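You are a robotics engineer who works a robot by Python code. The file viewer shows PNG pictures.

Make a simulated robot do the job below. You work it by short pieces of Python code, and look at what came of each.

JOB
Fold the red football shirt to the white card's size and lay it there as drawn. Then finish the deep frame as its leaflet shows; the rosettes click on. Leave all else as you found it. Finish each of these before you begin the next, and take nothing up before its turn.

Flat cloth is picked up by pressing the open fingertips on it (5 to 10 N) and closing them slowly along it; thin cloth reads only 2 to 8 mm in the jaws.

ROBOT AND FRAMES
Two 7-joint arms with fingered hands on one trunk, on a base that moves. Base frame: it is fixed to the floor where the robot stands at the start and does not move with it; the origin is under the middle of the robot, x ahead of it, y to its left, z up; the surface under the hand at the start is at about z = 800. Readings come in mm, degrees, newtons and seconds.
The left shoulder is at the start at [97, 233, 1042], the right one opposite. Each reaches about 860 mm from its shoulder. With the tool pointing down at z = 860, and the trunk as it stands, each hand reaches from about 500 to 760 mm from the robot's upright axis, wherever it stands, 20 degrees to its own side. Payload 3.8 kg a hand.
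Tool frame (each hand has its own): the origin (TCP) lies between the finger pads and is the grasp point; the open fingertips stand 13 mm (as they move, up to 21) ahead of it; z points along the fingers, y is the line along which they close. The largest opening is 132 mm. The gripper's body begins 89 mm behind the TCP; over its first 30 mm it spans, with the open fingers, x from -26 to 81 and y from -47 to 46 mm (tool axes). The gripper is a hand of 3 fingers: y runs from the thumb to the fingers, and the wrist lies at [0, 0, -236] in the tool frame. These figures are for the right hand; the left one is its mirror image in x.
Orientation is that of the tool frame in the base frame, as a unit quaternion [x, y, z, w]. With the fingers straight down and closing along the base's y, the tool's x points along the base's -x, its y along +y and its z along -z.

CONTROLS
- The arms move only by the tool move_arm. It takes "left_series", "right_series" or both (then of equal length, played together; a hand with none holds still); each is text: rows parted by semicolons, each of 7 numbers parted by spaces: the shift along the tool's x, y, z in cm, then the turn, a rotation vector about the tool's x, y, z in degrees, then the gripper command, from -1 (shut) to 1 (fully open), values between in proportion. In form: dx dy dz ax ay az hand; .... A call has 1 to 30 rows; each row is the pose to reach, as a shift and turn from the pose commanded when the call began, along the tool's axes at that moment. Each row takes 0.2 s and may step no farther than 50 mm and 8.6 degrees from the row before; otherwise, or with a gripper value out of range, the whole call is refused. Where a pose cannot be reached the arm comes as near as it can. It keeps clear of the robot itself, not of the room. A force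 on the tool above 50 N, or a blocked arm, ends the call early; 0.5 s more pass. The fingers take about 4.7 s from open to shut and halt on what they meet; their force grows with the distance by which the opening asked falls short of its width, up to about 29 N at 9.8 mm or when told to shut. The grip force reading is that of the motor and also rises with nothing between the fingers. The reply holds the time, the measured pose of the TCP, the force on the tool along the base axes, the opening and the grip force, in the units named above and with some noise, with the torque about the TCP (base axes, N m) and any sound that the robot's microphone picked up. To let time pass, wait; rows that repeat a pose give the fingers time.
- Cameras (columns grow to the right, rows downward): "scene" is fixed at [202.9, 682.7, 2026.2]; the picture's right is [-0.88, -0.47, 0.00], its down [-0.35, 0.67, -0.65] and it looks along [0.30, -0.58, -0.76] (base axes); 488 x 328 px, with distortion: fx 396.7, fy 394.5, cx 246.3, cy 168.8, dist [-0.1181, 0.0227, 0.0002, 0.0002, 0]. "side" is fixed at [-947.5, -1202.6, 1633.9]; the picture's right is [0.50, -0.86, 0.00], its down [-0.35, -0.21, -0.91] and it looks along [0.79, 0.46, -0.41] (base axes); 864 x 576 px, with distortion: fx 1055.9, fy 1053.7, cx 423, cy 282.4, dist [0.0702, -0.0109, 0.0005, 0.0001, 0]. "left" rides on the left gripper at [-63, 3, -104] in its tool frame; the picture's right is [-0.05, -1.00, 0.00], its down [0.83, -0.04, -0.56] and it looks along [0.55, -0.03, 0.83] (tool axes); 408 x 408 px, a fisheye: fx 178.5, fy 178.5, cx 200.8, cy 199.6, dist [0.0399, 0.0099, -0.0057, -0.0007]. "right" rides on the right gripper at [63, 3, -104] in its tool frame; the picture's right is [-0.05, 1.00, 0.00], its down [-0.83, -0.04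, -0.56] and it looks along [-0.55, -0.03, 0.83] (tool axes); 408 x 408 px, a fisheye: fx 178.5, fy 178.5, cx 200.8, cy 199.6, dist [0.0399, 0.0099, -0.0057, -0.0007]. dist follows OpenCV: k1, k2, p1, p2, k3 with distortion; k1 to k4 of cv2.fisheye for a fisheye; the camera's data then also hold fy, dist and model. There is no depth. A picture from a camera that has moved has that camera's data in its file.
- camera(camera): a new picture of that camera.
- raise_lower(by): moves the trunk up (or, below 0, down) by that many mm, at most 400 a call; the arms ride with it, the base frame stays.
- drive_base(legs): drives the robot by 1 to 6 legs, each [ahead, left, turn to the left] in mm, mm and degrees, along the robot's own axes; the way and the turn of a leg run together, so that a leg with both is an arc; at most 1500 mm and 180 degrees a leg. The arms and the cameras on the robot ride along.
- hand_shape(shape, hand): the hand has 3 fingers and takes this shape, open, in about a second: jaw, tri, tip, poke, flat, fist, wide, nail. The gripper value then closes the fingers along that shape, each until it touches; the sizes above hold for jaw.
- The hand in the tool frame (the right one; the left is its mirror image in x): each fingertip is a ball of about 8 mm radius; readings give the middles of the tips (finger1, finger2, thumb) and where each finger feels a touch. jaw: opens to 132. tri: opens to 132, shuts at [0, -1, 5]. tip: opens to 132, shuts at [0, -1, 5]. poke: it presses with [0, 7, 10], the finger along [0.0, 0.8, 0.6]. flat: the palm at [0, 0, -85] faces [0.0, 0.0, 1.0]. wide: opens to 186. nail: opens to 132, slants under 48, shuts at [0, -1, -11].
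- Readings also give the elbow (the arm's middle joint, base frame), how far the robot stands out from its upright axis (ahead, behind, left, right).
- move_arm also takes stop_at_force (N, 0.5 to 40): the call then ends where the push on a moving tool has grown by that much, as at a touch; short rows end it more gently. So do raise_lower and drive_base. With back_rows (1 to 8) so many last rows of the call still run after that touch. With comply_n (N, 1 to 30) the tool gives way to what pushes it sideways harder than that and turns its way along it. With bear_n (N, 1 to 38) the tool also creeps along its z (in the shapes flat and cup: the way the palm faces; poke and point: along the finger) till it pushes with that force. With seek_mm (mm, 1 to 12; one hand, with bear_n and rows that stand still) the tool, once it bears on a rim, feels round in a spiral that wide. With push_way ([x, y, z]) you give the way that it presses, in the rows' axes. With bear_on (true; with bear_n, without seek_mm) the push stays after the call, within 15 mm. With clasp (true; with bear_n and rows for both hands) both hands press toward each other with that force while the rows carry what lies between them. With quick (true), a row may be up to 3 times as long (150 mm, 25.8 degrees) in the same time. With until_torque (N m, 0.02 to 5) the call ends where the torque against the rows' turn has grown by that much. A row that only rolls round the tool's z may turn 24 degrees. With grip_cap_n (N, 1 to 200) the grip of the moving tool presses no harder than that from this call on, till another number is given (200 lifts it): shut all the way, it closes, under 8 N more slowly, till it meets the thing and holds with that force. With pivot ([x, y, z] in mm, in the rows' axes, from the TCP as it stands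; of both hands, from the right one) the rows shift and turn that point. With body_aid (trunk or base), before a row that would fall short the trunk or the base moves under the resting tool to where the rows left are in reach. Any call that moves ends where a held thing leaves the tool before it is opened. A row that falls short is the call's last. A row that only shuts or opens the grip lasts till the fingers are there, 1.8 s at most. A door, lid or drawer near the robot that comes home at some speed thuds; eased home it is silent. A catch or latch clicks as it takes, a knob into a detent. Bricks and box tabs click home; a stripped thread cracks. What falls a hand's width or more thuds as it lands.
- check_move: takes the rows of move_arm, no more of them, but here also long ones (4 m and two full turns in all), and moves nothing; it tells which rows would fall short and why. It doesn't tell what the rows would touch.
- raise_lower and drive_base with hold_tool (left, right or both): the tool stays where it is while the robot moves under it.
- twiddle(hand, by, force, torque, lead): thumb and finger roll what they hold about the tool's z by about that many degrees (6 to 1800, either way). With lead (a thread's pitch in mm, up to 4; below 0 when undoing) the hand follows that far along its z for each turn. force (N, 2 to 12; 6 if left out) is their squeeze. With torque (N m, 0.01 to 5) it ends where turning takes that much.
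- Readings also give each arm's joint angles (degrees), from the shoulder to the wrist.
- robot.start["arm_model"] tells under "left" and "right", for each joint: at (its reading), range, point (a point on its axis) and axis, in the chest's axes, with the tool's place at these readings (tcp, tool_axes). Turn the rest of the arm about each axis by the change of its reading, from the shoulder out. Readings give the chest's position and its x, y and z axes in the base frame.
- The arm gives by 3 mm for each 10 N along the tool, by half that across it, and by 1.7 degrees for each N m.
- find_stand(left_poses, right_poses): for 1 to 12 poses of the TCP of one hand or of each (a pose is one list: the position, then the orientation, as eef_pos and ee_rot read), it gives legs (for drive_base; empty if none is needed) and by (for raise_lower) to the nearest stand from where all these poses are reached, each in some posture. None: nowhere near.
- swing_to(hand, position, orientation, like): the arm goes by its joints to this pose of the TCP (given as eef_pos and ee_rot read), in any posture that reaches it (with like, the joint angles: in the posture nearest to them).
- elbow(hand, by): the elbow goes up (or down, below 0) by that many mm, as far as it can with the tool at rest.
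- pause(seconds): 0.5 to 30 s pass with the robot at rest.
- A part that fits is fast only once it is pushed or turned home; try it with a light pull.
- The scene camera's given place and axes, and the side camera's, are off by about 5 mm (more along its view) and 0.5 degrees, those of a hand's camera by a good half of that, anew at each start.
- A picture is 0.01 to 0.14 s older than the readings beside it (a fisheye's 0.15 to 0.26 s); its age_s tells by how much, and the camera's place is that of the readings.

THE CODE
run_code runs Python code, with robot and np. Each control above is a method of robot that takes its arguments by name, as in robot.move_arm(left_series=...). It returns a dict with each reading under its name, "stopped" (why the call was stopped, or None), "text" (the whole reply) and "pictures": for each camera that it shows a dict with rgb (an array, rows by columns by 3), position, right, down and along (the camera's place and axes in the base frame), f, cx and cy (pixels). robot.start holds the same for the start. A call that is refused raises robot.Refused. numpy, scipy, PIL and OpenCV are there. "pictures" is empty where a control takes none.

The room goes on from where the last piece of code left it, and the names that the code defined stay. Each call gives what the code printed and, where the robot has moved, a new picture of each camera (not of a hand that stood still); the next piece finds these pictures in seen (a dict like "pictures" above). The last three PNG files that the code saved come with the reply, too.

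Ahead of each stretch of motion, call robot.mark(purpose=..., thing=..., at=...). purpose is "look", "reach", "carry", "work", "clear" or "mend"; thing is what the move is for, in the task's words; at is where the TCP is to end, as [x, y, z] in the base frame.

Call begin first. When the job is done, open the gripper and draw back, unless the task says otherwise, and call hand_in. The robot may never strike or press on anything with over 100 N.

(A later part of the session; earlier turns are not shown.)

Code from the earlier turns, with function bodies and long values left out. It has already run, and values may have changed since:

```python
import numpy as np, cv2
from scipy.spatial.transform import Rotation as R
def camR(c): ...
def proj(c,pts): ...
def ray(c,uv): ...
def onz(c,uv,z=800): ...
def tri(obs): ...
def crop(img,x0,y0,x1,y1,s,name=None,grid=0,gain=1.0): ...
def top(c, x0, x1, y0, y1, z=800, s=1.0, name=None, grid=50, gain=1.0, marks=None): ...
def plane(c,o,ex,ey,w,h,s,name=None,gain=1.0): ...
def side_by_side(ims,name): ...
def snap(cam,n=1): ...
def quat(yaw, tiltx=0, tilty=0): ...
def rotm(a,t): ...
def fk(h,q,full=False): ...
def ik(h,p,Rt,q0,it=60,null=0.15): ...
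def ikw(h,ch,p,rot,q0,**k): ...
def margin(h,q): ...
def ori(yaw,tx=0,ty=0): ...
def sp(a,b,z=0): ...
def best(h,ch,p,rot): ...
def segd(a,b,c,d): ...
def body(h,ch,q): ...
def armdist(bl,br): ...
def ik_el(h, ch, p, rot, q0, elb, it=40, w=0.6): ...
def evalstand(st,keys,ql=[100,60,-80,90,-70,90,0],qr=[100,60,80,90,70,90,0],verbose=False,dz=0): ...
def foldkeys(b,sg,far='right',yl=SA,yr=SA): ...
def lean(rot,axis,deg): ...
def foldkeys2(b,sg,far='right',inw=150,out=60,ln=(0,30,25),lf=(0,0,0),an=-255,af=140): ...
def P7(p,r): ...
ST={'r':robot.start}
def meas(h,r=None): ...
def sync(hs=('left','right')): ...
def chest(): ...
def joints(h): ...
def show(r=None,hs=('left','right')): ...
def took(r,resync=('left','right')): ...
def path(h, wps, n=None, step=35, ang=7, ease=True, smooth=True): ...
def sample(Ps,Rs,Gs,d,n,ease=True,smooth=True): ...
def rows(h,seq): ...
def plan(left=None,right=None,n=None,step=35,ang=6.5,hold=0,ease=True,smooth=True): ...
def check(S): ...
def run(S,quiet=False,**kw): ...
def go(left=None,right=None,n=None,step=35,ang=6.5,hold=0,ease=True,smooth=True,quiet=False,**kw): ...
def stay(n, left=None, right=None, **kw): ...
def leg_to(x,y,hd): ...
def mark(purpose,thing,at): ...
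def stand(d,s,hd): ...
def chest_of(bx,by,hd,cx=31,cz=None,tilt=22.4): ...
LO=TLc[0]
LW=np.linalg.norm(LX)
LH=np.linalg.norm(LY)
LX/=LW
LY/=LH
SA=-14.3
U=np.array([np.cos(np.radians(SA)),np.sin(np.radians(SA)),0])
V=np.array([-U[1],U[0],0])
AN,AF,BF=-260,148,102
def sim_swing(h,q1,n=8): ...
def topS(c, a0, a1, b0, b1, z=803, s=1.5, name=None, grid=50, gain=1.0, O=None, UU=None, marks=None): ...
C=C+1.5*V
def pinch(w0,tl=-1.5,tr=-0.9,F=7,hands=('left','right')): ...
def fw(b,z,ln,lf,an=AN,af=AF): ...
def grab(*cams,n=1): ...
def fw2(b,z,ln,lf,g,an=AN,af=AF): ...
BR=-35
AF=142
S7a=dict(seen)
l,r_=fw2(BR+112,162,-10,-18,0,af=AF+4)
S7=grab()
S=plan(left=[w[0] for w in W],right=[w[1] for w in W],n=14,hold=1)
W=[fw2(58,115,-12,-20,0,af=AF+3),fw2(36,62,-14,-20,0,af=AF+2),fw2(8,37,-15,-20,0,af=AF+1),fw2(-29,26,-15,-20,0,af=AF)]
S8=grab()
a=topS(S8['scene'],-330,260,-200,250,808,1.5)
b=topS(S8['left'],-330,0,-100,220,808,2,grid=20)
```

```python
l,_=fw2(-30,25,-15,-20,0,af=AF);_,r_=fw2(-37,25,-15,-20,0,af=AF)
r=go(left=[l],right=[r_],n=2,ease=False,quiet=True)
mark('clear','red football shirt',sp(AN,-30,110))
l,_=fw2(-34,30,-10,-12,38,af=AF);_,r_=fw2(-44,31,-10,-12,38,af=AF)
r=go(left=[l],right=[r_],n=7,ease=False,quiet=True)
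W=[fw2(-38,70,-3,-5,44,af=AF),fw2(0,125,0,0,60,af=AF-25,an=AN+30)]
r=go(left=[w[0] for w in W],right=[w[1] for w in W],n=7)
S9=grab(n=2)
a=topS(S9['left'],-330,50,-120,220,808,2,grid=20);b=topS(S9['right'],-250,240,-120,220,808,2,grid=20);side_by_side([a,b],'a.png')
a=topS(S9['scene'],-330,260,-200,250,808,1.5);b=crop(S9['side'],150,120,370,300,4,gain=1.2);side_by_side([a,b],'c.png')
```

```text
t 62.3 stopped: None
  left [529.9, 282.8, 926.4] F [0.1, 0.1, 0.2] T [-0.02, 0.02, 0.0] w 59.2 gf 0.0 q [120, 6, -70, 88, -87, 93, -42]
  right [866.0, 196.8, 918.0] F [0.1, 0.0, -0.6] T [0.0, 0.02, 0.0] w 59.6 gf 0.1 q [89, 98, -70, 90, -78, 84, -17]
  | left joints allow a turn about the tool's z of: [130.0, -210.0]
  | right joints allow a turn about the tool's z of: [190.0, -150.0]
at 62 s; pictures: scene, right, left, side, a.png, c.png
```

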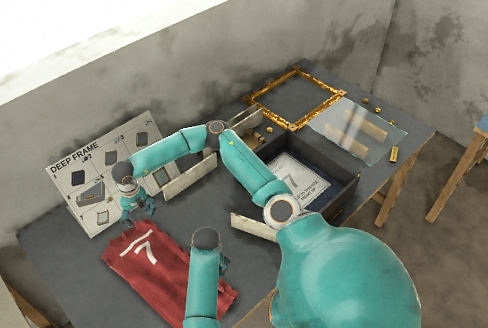

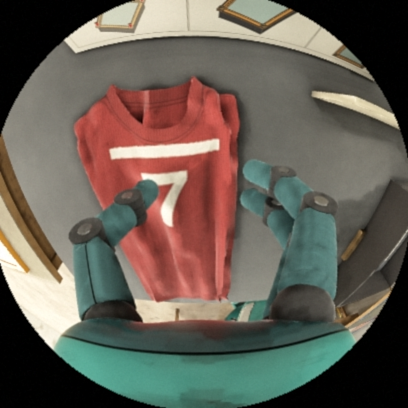

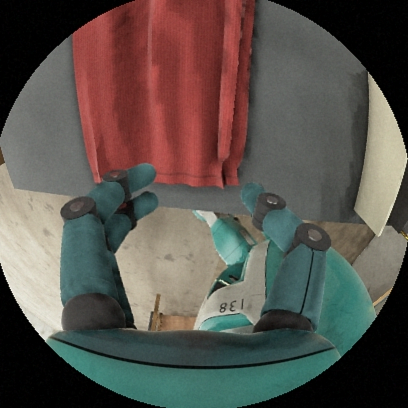

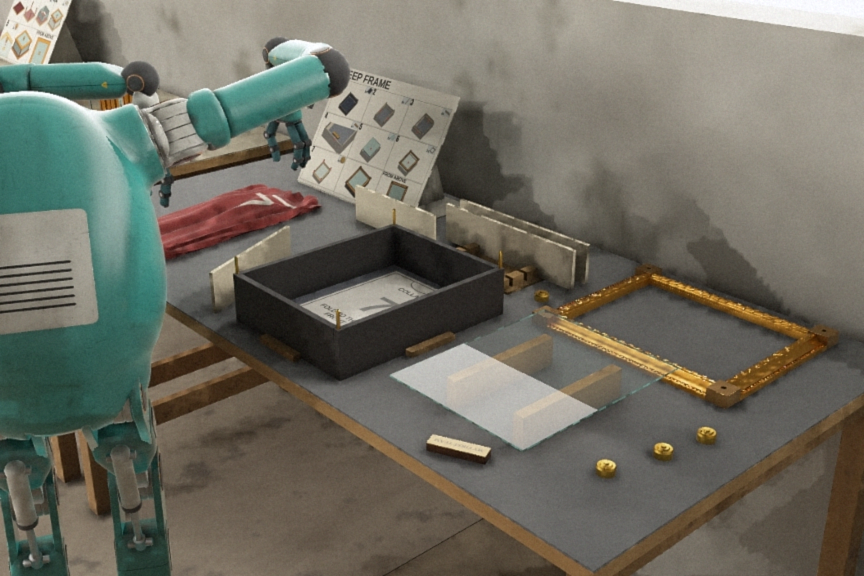

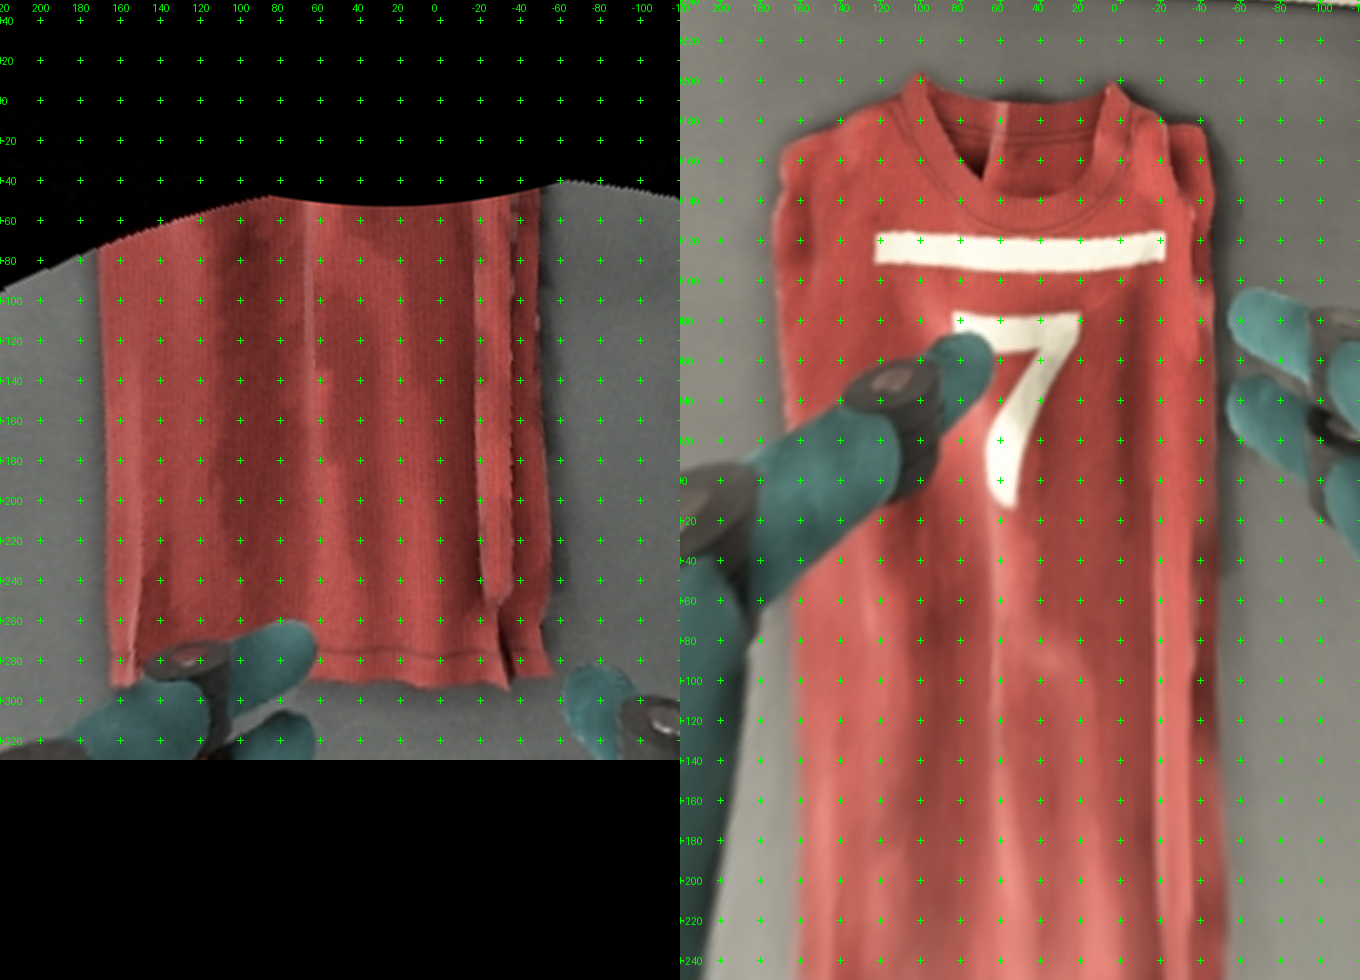

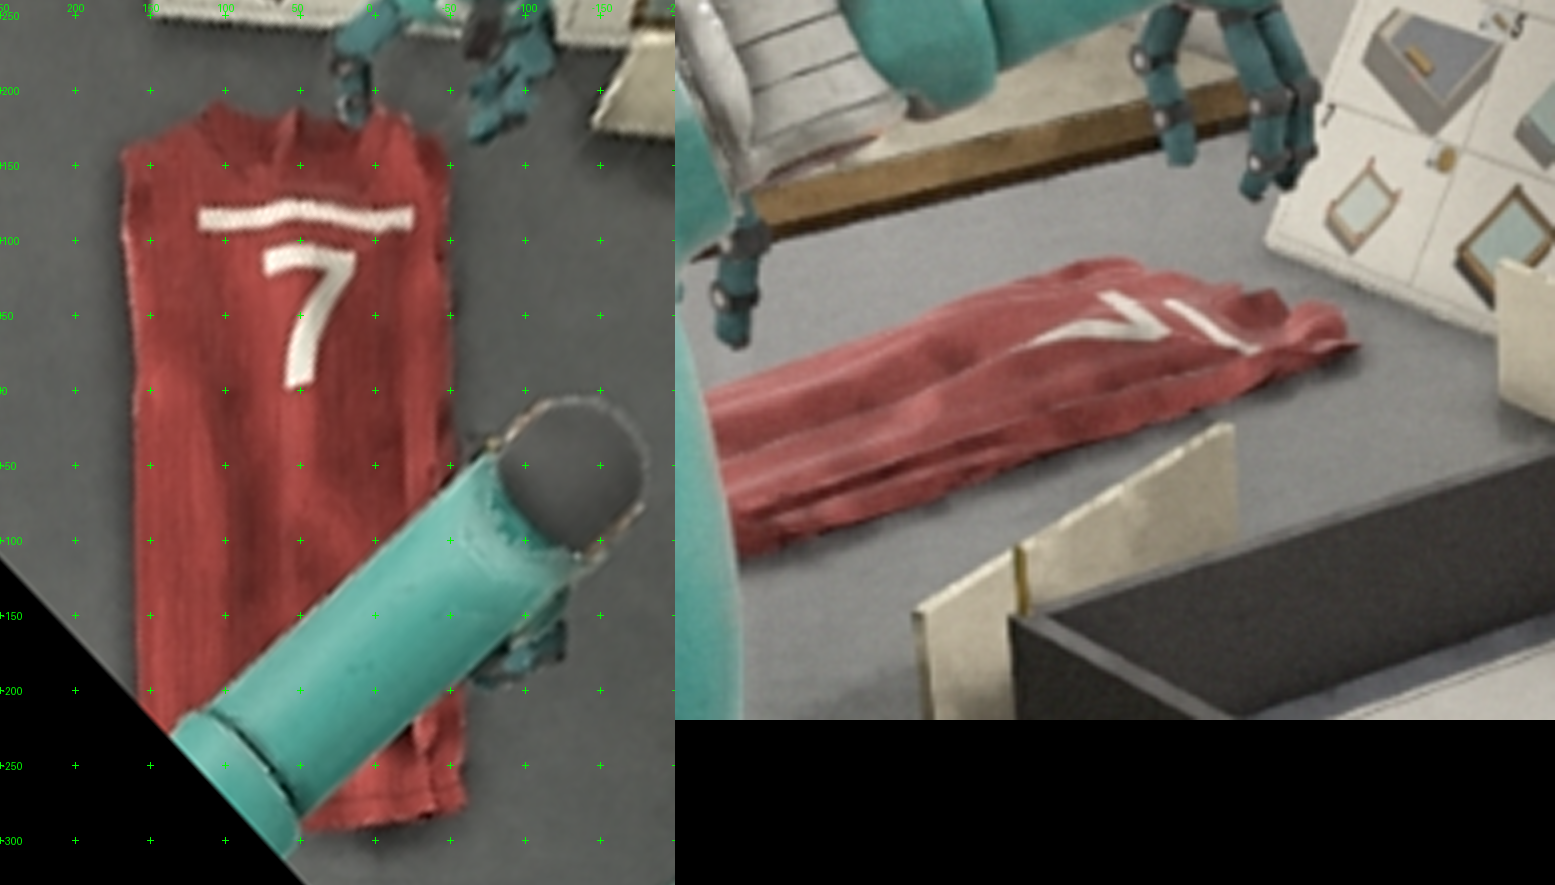

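```python
AMID=-47;BL2,BR2=139,-26
YM=SA+90
plh=sp(-130,112,135);prh=sp(AMID-10,BR2-20,125)
stM=stand(265,440,SA)
print(stM,np.round(plh),np.round(prh))
b0=ST['r']['robot x, y, heading']
ql,qr=joints('left'),joints('right')
for t in np.linspace(0,1,6):
    st=np.array(b0)*(1-t)+np.array(stM)*t;ch=chest_of(*st)
    ql,e1,_=ikw('left',ch,plh,ori(YM),ql,null=0.05);qr,e2,_=ikw('right',ch,prh,ori(YM),qr,null=0.05)
    print(np.round(st),np.round(ql),np.round(qr),round(e1),round(e2),round(armdist(body('left',ch,ql),body('right',ch,qr))))
for z in (18,360):
    ql,e1,_=ikw('left',ch,sp(AMID,BL2,z),ori(YM),ql,null=0.05);qr,e2,_=ikw('right',ch,sp(AMID,BR2,z),ori(YM),qr,null=0.05);print(z,np.round(ql),np.round(qr),round(e1),round(e2))
S=plan(left=[(plh,ori(YM),66)],right=[(prh,ori(YM),66)]);print(len(S['left']));c=check(S)
```

```text
(175.4262462063684, 405.4943059303578, -14.3) [655. 367. 935.] [686. 195. 925.]
[182. 199.  45.] [128.   0. -80.  49. -77.  89.  16.] [ 89. 111. -66. 132. -76.  79. 103.] 0 0 174
[180. 240.  33.] [127.  14. -85.  66. -74.  85.  30.] [ 93.  97. -65. 126. -79.  84. 100.] 0 0 174
[179. 281.  21.] [127.  25. -87.  79. -73.  82.  43.] [101.  85. -71. 119. -80.  86.  93.] 0 0 174
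[178. 323.  10.] [126.  35. -88.  89. -73.  81.  54.] [109.  73. -79. 110. -80.  85.  84.] 0 0 174
[177. 364.  -2.] [124.  45. -89.  97. -74.  80.  65.] [115.  61. -84.  99. -79.  84.  74.] 0 0 174
[175. 405. -14.] [122.  55. -89. 104. -75.  80.  74.] [119.  48. -87.  85. -77.  83.  62.] 0 0 174
18 [109.  47. -91.  84. -84.  74.  59.] [110.  40. -90.  79. -84.  75.  62.] 0 0
360 [142.  47. -90.  61. -60. 105.  46.] [143.  40. -89.  55. -60. 105.  48.] 0 0
16
check: every row is in reach
left fingertips at the last pose, as now bent (base frame): [[622.0, 387.0, 928.0], [615.0, 364.0, 928.0], [692.0, 357.0, 928.0]]
right fingertips at the last pose, as now bent (base frame): [[646.0, 192.0, 916.0], [652.0, 215.0, 916.0], [723.0, 185.0, 918.0]]
at 62 s; pictures: scene, side
```

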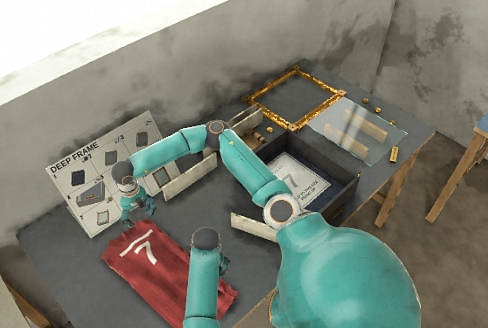

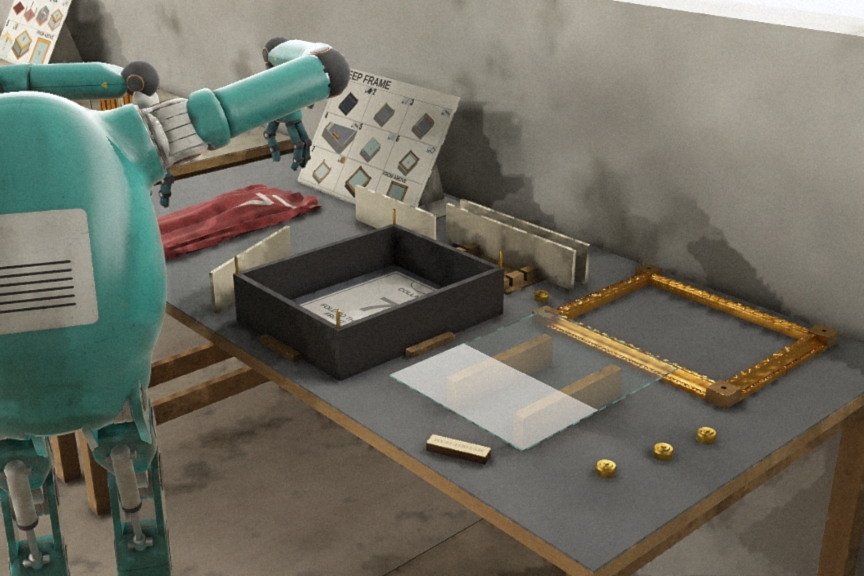

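```python
mark('reach','red football shirt',sp(AMID,BL2,20))
r=run(S,quiet=True)
r=took(robot.drive_base(legs=[leg_to(*stM)],hold_tool='both'));show(r);print(r['robot x, y, heading'],r['chest position'])
S10=grab(n=2)
a=topS(S10['left'],-330,240,-120,220,810,1.7,grid=20);b=topS(S10['right'],-330,240,-120,220,810,1.7,grid=20);c=topS(S10['scene'],-330,240,-120,220,810,1.7,grid=20);side_by_side([a,b,c],'a.png')
```

```text
t 74.9 stopped: None
  left [654.5, 366.4, 932.4] F [0.1, 0.0, 0.1] T [0.01, 0.01, 0.0] w 65.2 gf 0.0 q [108, 51, -69, 102, -85, 93, 75]
  right [687.5, 194.9, 921.3] F [0.1, -0.3, -0.2] T [0.07, 0.0, 0.01] w 65.0 gf 0.1 q [108, 46, -71, 84, -87, 93, 62]
[172.7, 404.1, -13.7] [199.9, 396.9, 1112.6]
at 75 s; pictures: scene, right, left, side, a.png
```

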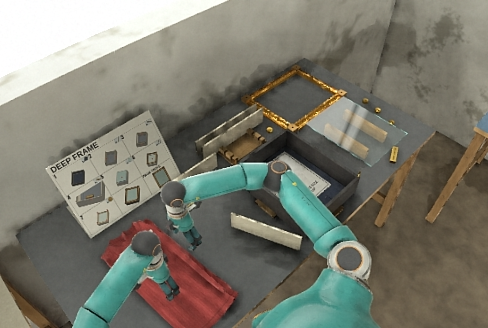

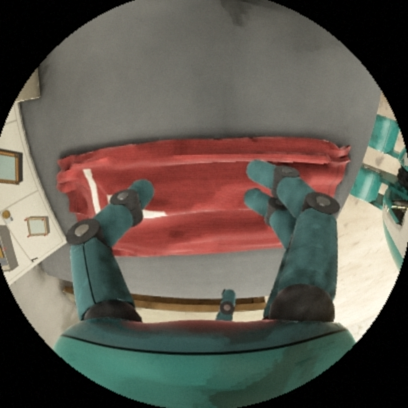

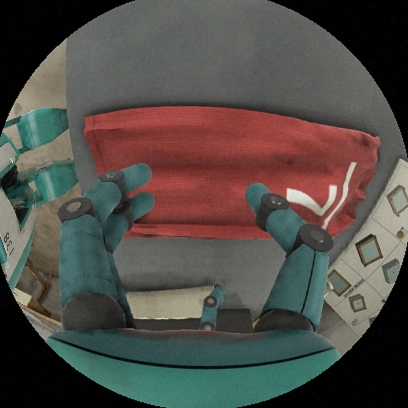

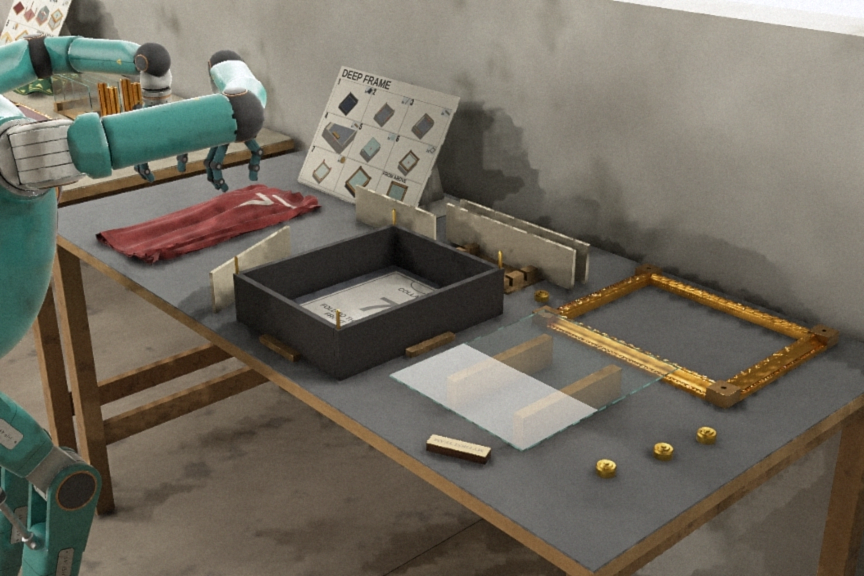

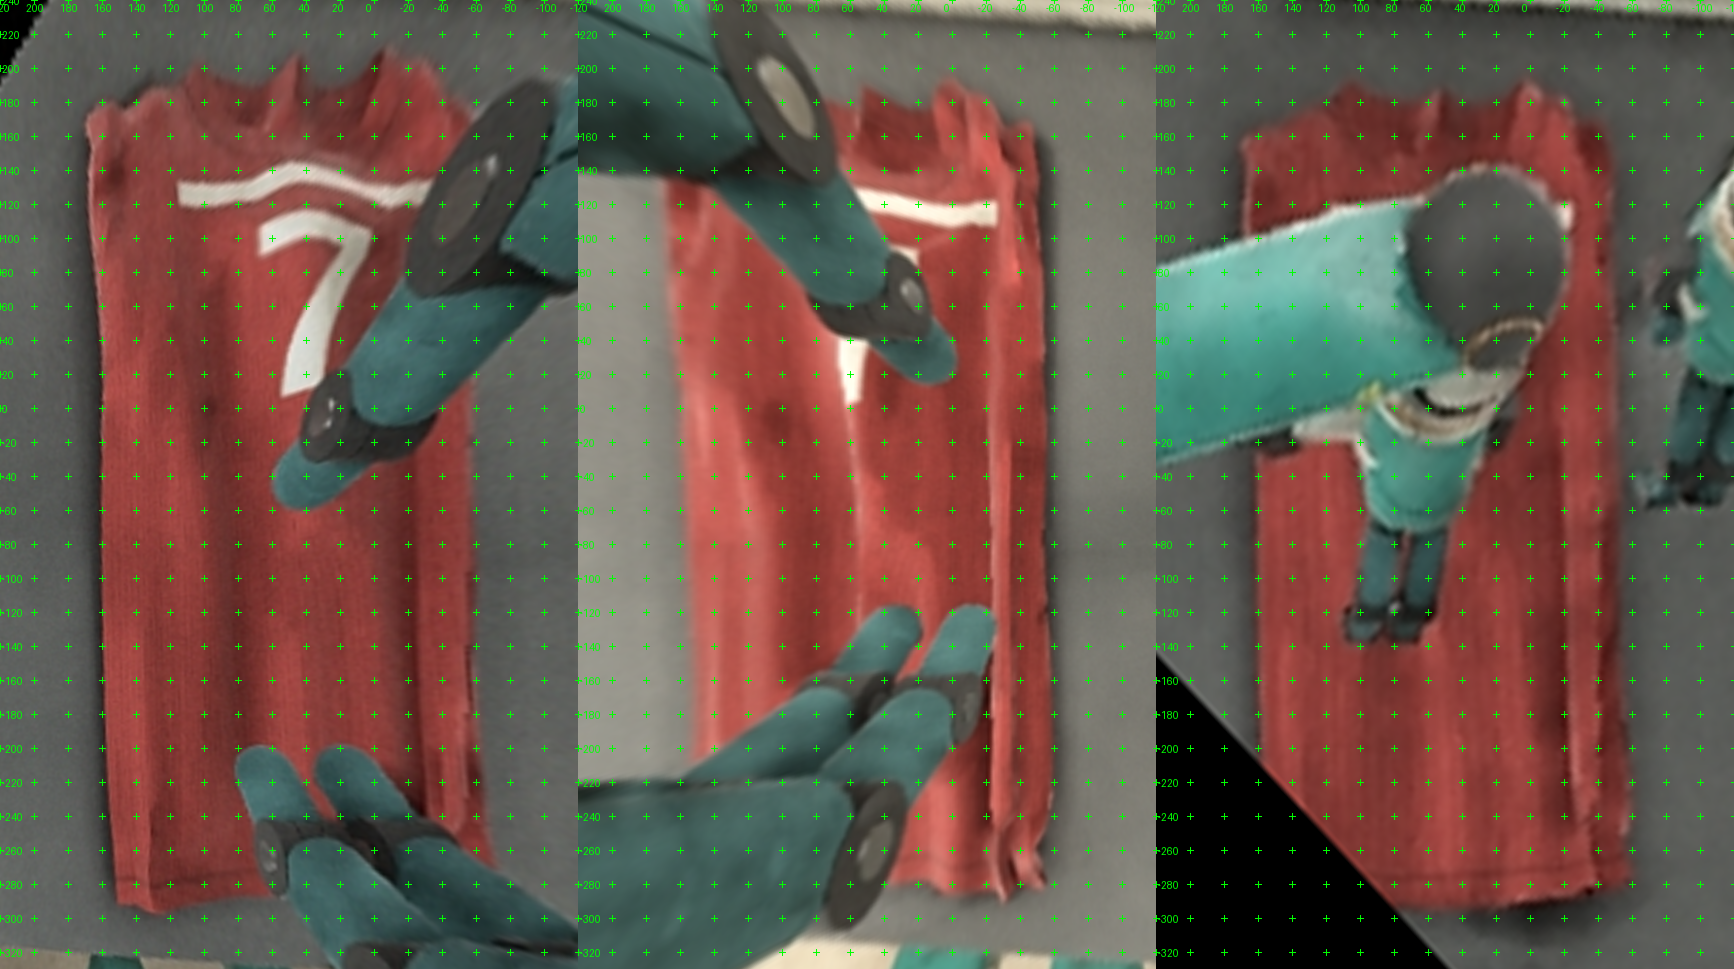

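```python
AMID=-48;BL2,BR2=136,-31
tl=R.from_euler('x',-0.9,degrees=True);tr=R.from_euler('x',-0.4,degrees=True)
mark('reach','red football shirt',sp(AMID,BL2,20))
r=go(left=[(sp(AMID-4,BL2,62),ori(YM)*tl,66),(sp(AMID,BL2,26),None,66)],right=[(sp(AMID,BR2,58),ori(YM)*tr,66),(sp(AMID,BR2,22),None,66)],n=8,quiet=True)
mark('work','red football shirt',sp(AMID,BL2,20))
r=stay(6,left=66,right=66,bear_n=8)
gs=list(np.arange(61,9,-5))+[0,0]
r=stay(0,left=gs,right=gs,bear_n=8)
print(r['left_fingertips'],r['right_fingertips'])
```

```text
t 78.7 stopped: None
  left [740.1, 369.3, 821.1] F [-0.1, 1.4, 8.7] T [-0.07, -0.19, 0.04] w 66.0 gf 0.1 q [99, 45, -74, 81, -94, 84, 58]
  right [698.5, 208.1, 811.6] F [0.6, -2.0, 9.7] T [0.08, 0.13, -0.01] w 65.6 gf 0.1 q [100, 39, -76, 78, -94, 84, 61]
  | left_mean force: [0.02, 0.84, 5.37]
  | right_mean force: [0.31, -0.91, 3.99]
  | left joints allow a turn about the tool's z of: [230.0, -110.0]
  | right joints allow a turn about the tool's z of: [110.0, -230.0]
t 84.8 stopped: None
  left [739.2, 369.4, 818.6] F [-0.6, 1.4, 7.2] T [-0.05, 0.04, -0.04] w 13.2 gf 29.1 q [99, 44, -74, 81, -94, 84, 57]
  right [698.1, 209.0, 809.1] F [-1.1, -0.2, 6.9] T [0.1, 0.0, 0.03] w 12.8 gf 28.7 q [100, 39, -76, 78, -94, 83, 61]
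  | left_mean force: [-0.75, 0.65, 7.4]
  | right_mean force: [-0.79, -0.31, 7.32]
  | left joints allow a turn about the tool's z of: [230.0, -110.0]
  | right joints allow a turn about the tool's z of: [110.0, -230.0]
[[-11.7, 8.9, 3.2], [12.2, 12.3, 3.3], [-0.7, -8.3, 0.9]] [[11.5, 9.4, 3.1], [-12.8, 10.4, 3.0], [0.9, -9.1, 0.5]]
at 85 s; pictures: scene, right, left, side
```

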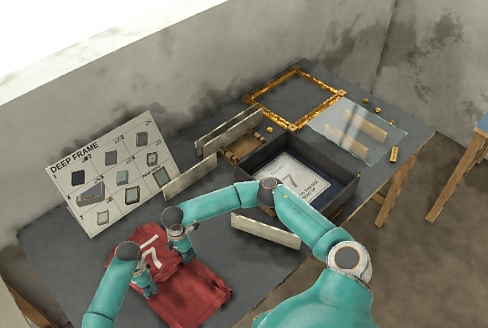

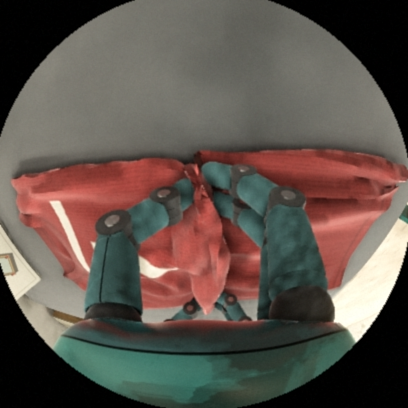

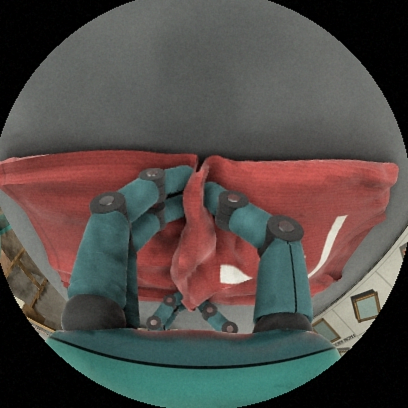

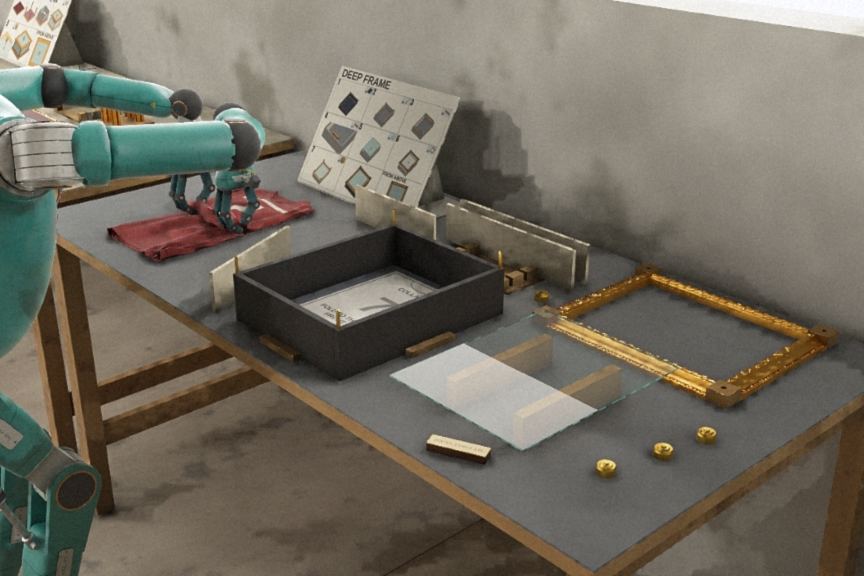

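```python
def fm(a,z,ln,g=0,db=0):
    ro=lean(ori(YM),V,-ln)   # wrist toward the robot
    return (sp(a,BL2-db,z+4),ro,g),(sp(a,BR2+db,z-4),ro,g)
print(fm(0,0,20)[0][1].apply([0,0,-1])@U)
W=[fm(-25,60,3),fm(40,165,12),fm(50,265,18)]
S=plan(left=[w[0] for w in W],right=[w[1] for w in W],n=16,hold=2);c=check(S)
if 'every row' in c['text']:
    mark('carry','red football shirt',W[-1][0][0])
    r=run(S)
    S11=grab()
    a=crop(S11['left'],60,60,360,340,3,gain=1.3);b=crop(S11['right'],60,60,360,340,3,gain=1.2);side_by_side([a,b],'a.png')
    a=crop(S11['scene'],70,160,280,328,4.3,gain=1.2);b=crop(S11['side'],120,40,340,260,4,gain=1.2);side_by_side([a,b],'b.png')
```

```text
-0.34202014332566866
check: every row is in reach
left fingertips at the last pose, as now bent (base frame): [[830.0, 360.0, 1059.0], [822.0, 337.0, 1059.0], [843.0, 344.0, 1067.0]]
right fingertips at the last pose, as now bent (base frame): [[784.0, 173.0, 1051.0], [788.0, 196.0, 1051.0], [803.0, 180.0, 1059.0]]
t 89.7 stopped: None
  left [835.6, 346.9, 1065.4] F [0.4, 0.3, -0.4] T [-0.03, 0.08, -0.03] w 12.6 gf 28.9 q [121, 45, -68, 66, -95, 93, 48]
  right [794.0, 182.1, 1056.8] F [0.0, -0.3, -0.2] T [0.07, 0.01, 0.04] w 12.4 gf 29.3 q [122, 40, -70, 63, -95, 93, 51]
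  | left_mean force: [0.41, 0.31, -0.37]
  | right_mean force: [0.03, -0.3, -0.15]
  | left joints allow a turn about the tool's z of: [220.0, -120.0]
  | right joints allow a turn about the tool's z of: [120.0, -220.0]
at 90 s; pictures: scene, right, left, side, a.png, b.png
```

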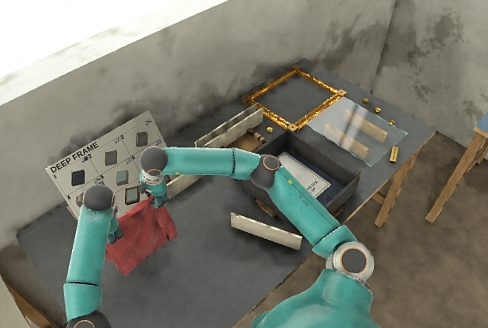

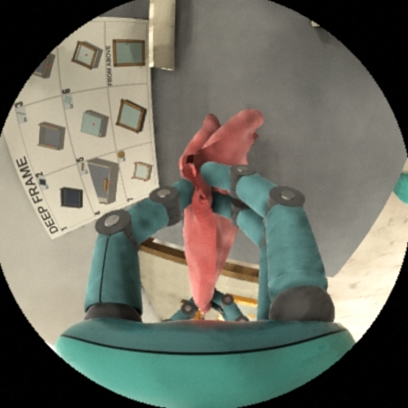

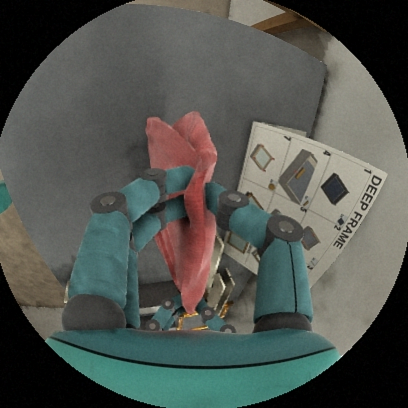

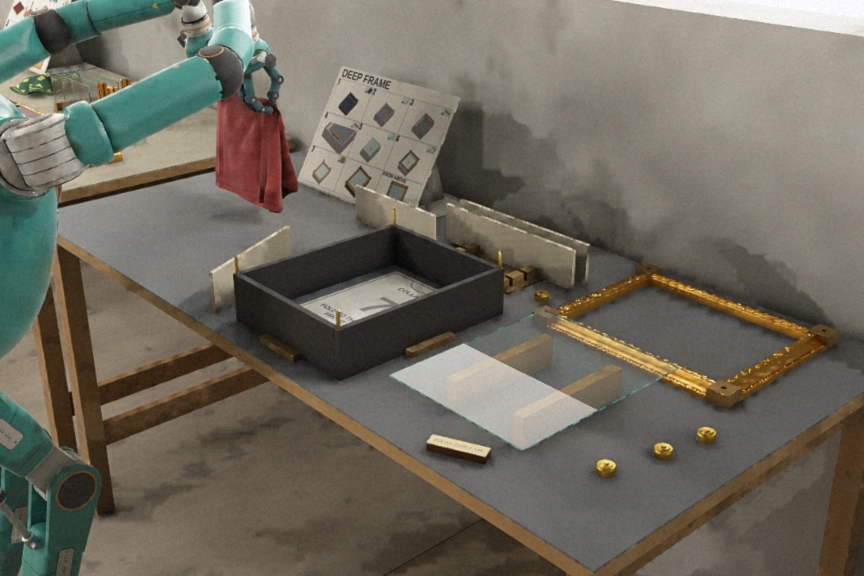

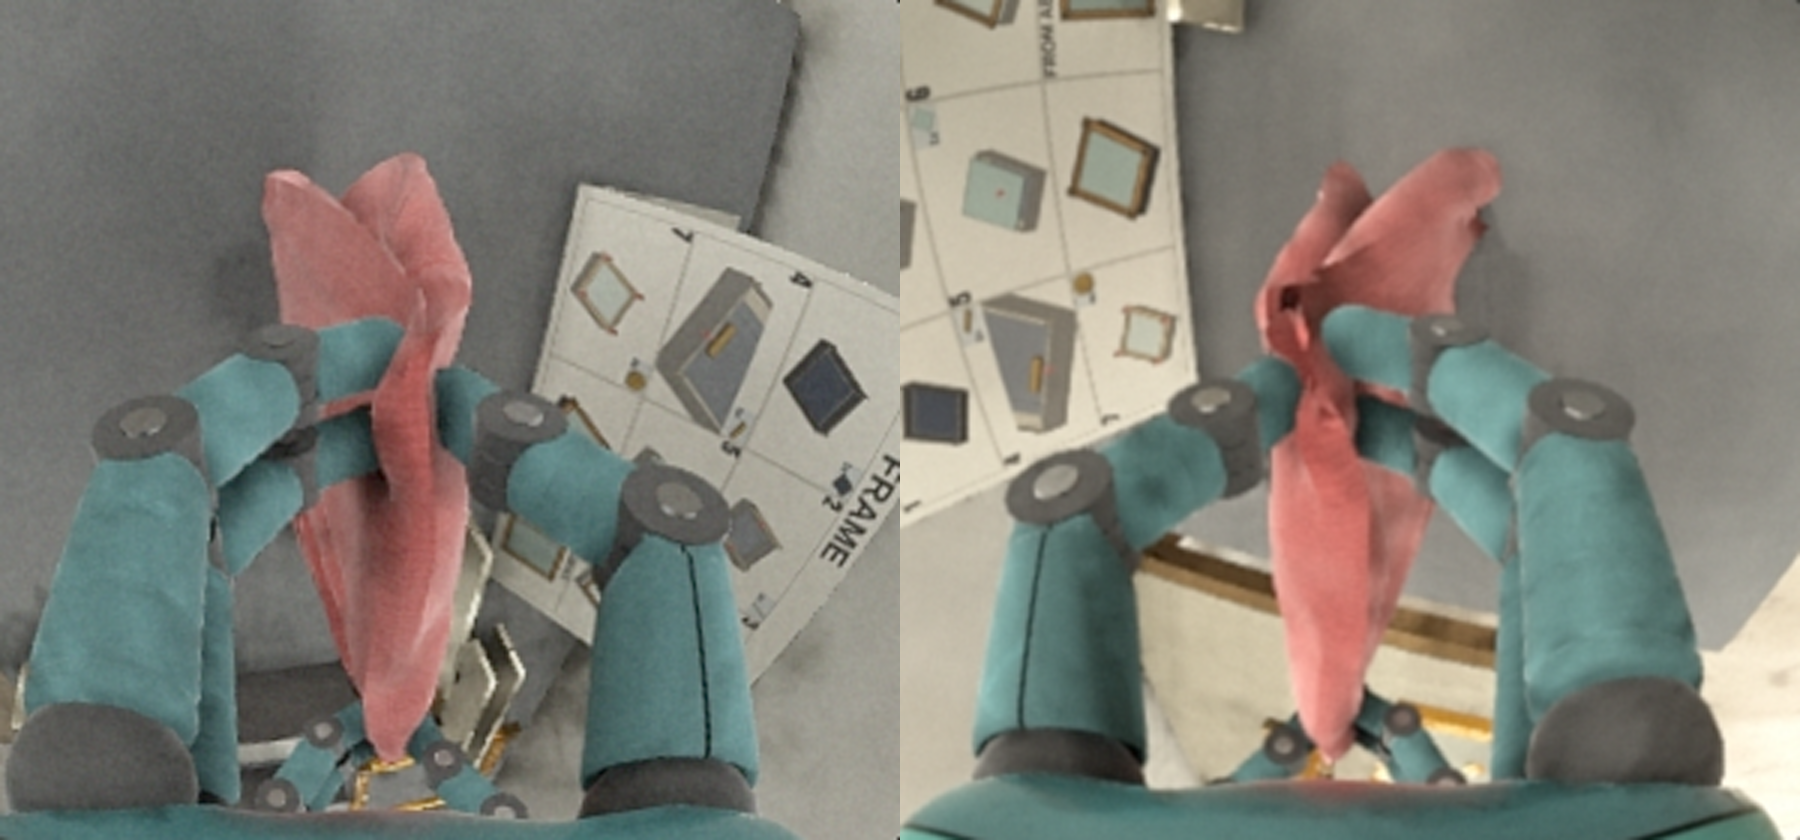

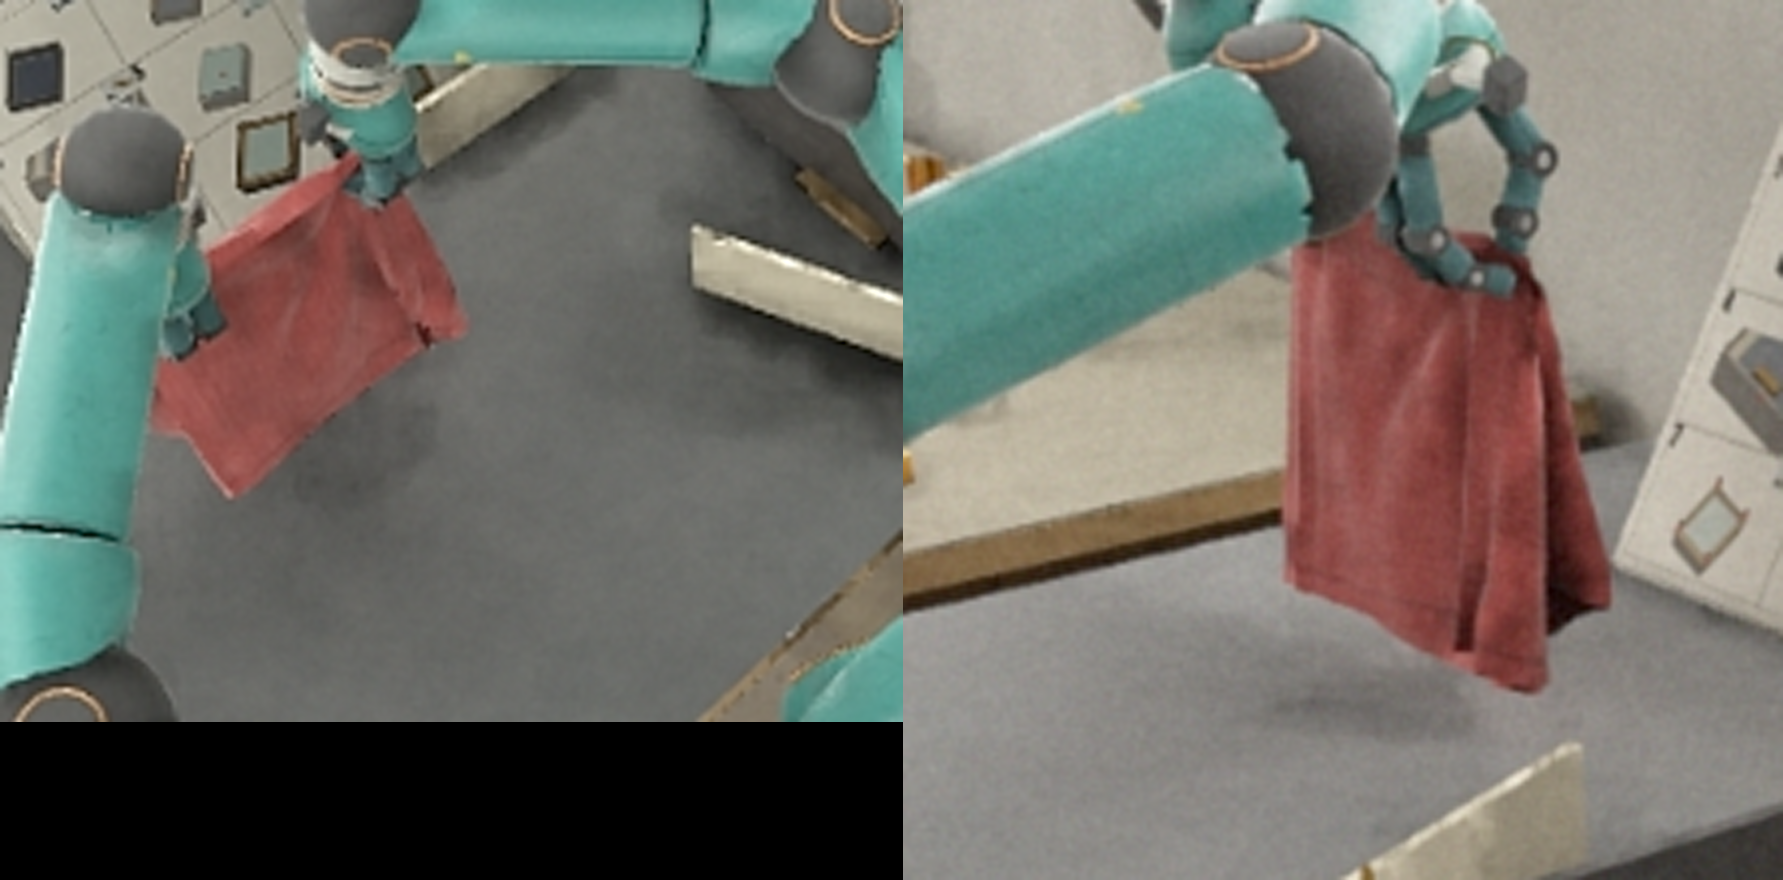

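```python
S11=grab(n=3)
def sc3(p): 
    d=np.asarray(p)-C;return np.round([d@U,d@V,d[2]])
for nm,obs in [('hem right',[(S11['scene'],(70+466/4.3,160+335/4.3)),(S11['side'],(120+(1540-903)/4,40+690/4))]),
               ('hem left',[(S11['scene'],(70+230/4.3,160+496/4.3)),(S11['side'],(120+(1287-903)/4,40+582/4)),(S11['left'],(60+280/3,60+175/3))]),
               ('sh right',[(S11['side'],(120+(1608-903)/4,40+603/4)),(S11['right'],(60+(1340-900)/3,60+167/3))]),
               ('sh left',[(S11['scene'],(70+150/4.3,160+428/4.3)),(S11['left'],(60+408/3,60+156/3))])]:
    p,e=tri(obs);print(nm,sc3(p),e)
print('tcp',sc3(meas('left')[0]),sc3(meas('right')[0]))
plane(S11['right'],LO-10*LX-10*LY,LX,LY,LW+20,LH+20,3.6,'a.png')
plane(S11['left'],LO-10*LX-10*LY,LX,LY,LW+20,LH+20,3.6,'b.png')
```

```text
hem right [ 18. -68.  26.] [10.2 10.2]
hem left [ 30. 158.  37.] [2.1 4.7 6.4]
sh right [ 97. -54.  61.] [6. 6.]
sh left [107. 168.  59.] [1. 1.]
tcp [ 50. 138. 265.] [ 51. -32. 257.]
at 92 s; pictures: a.png, b.png
```

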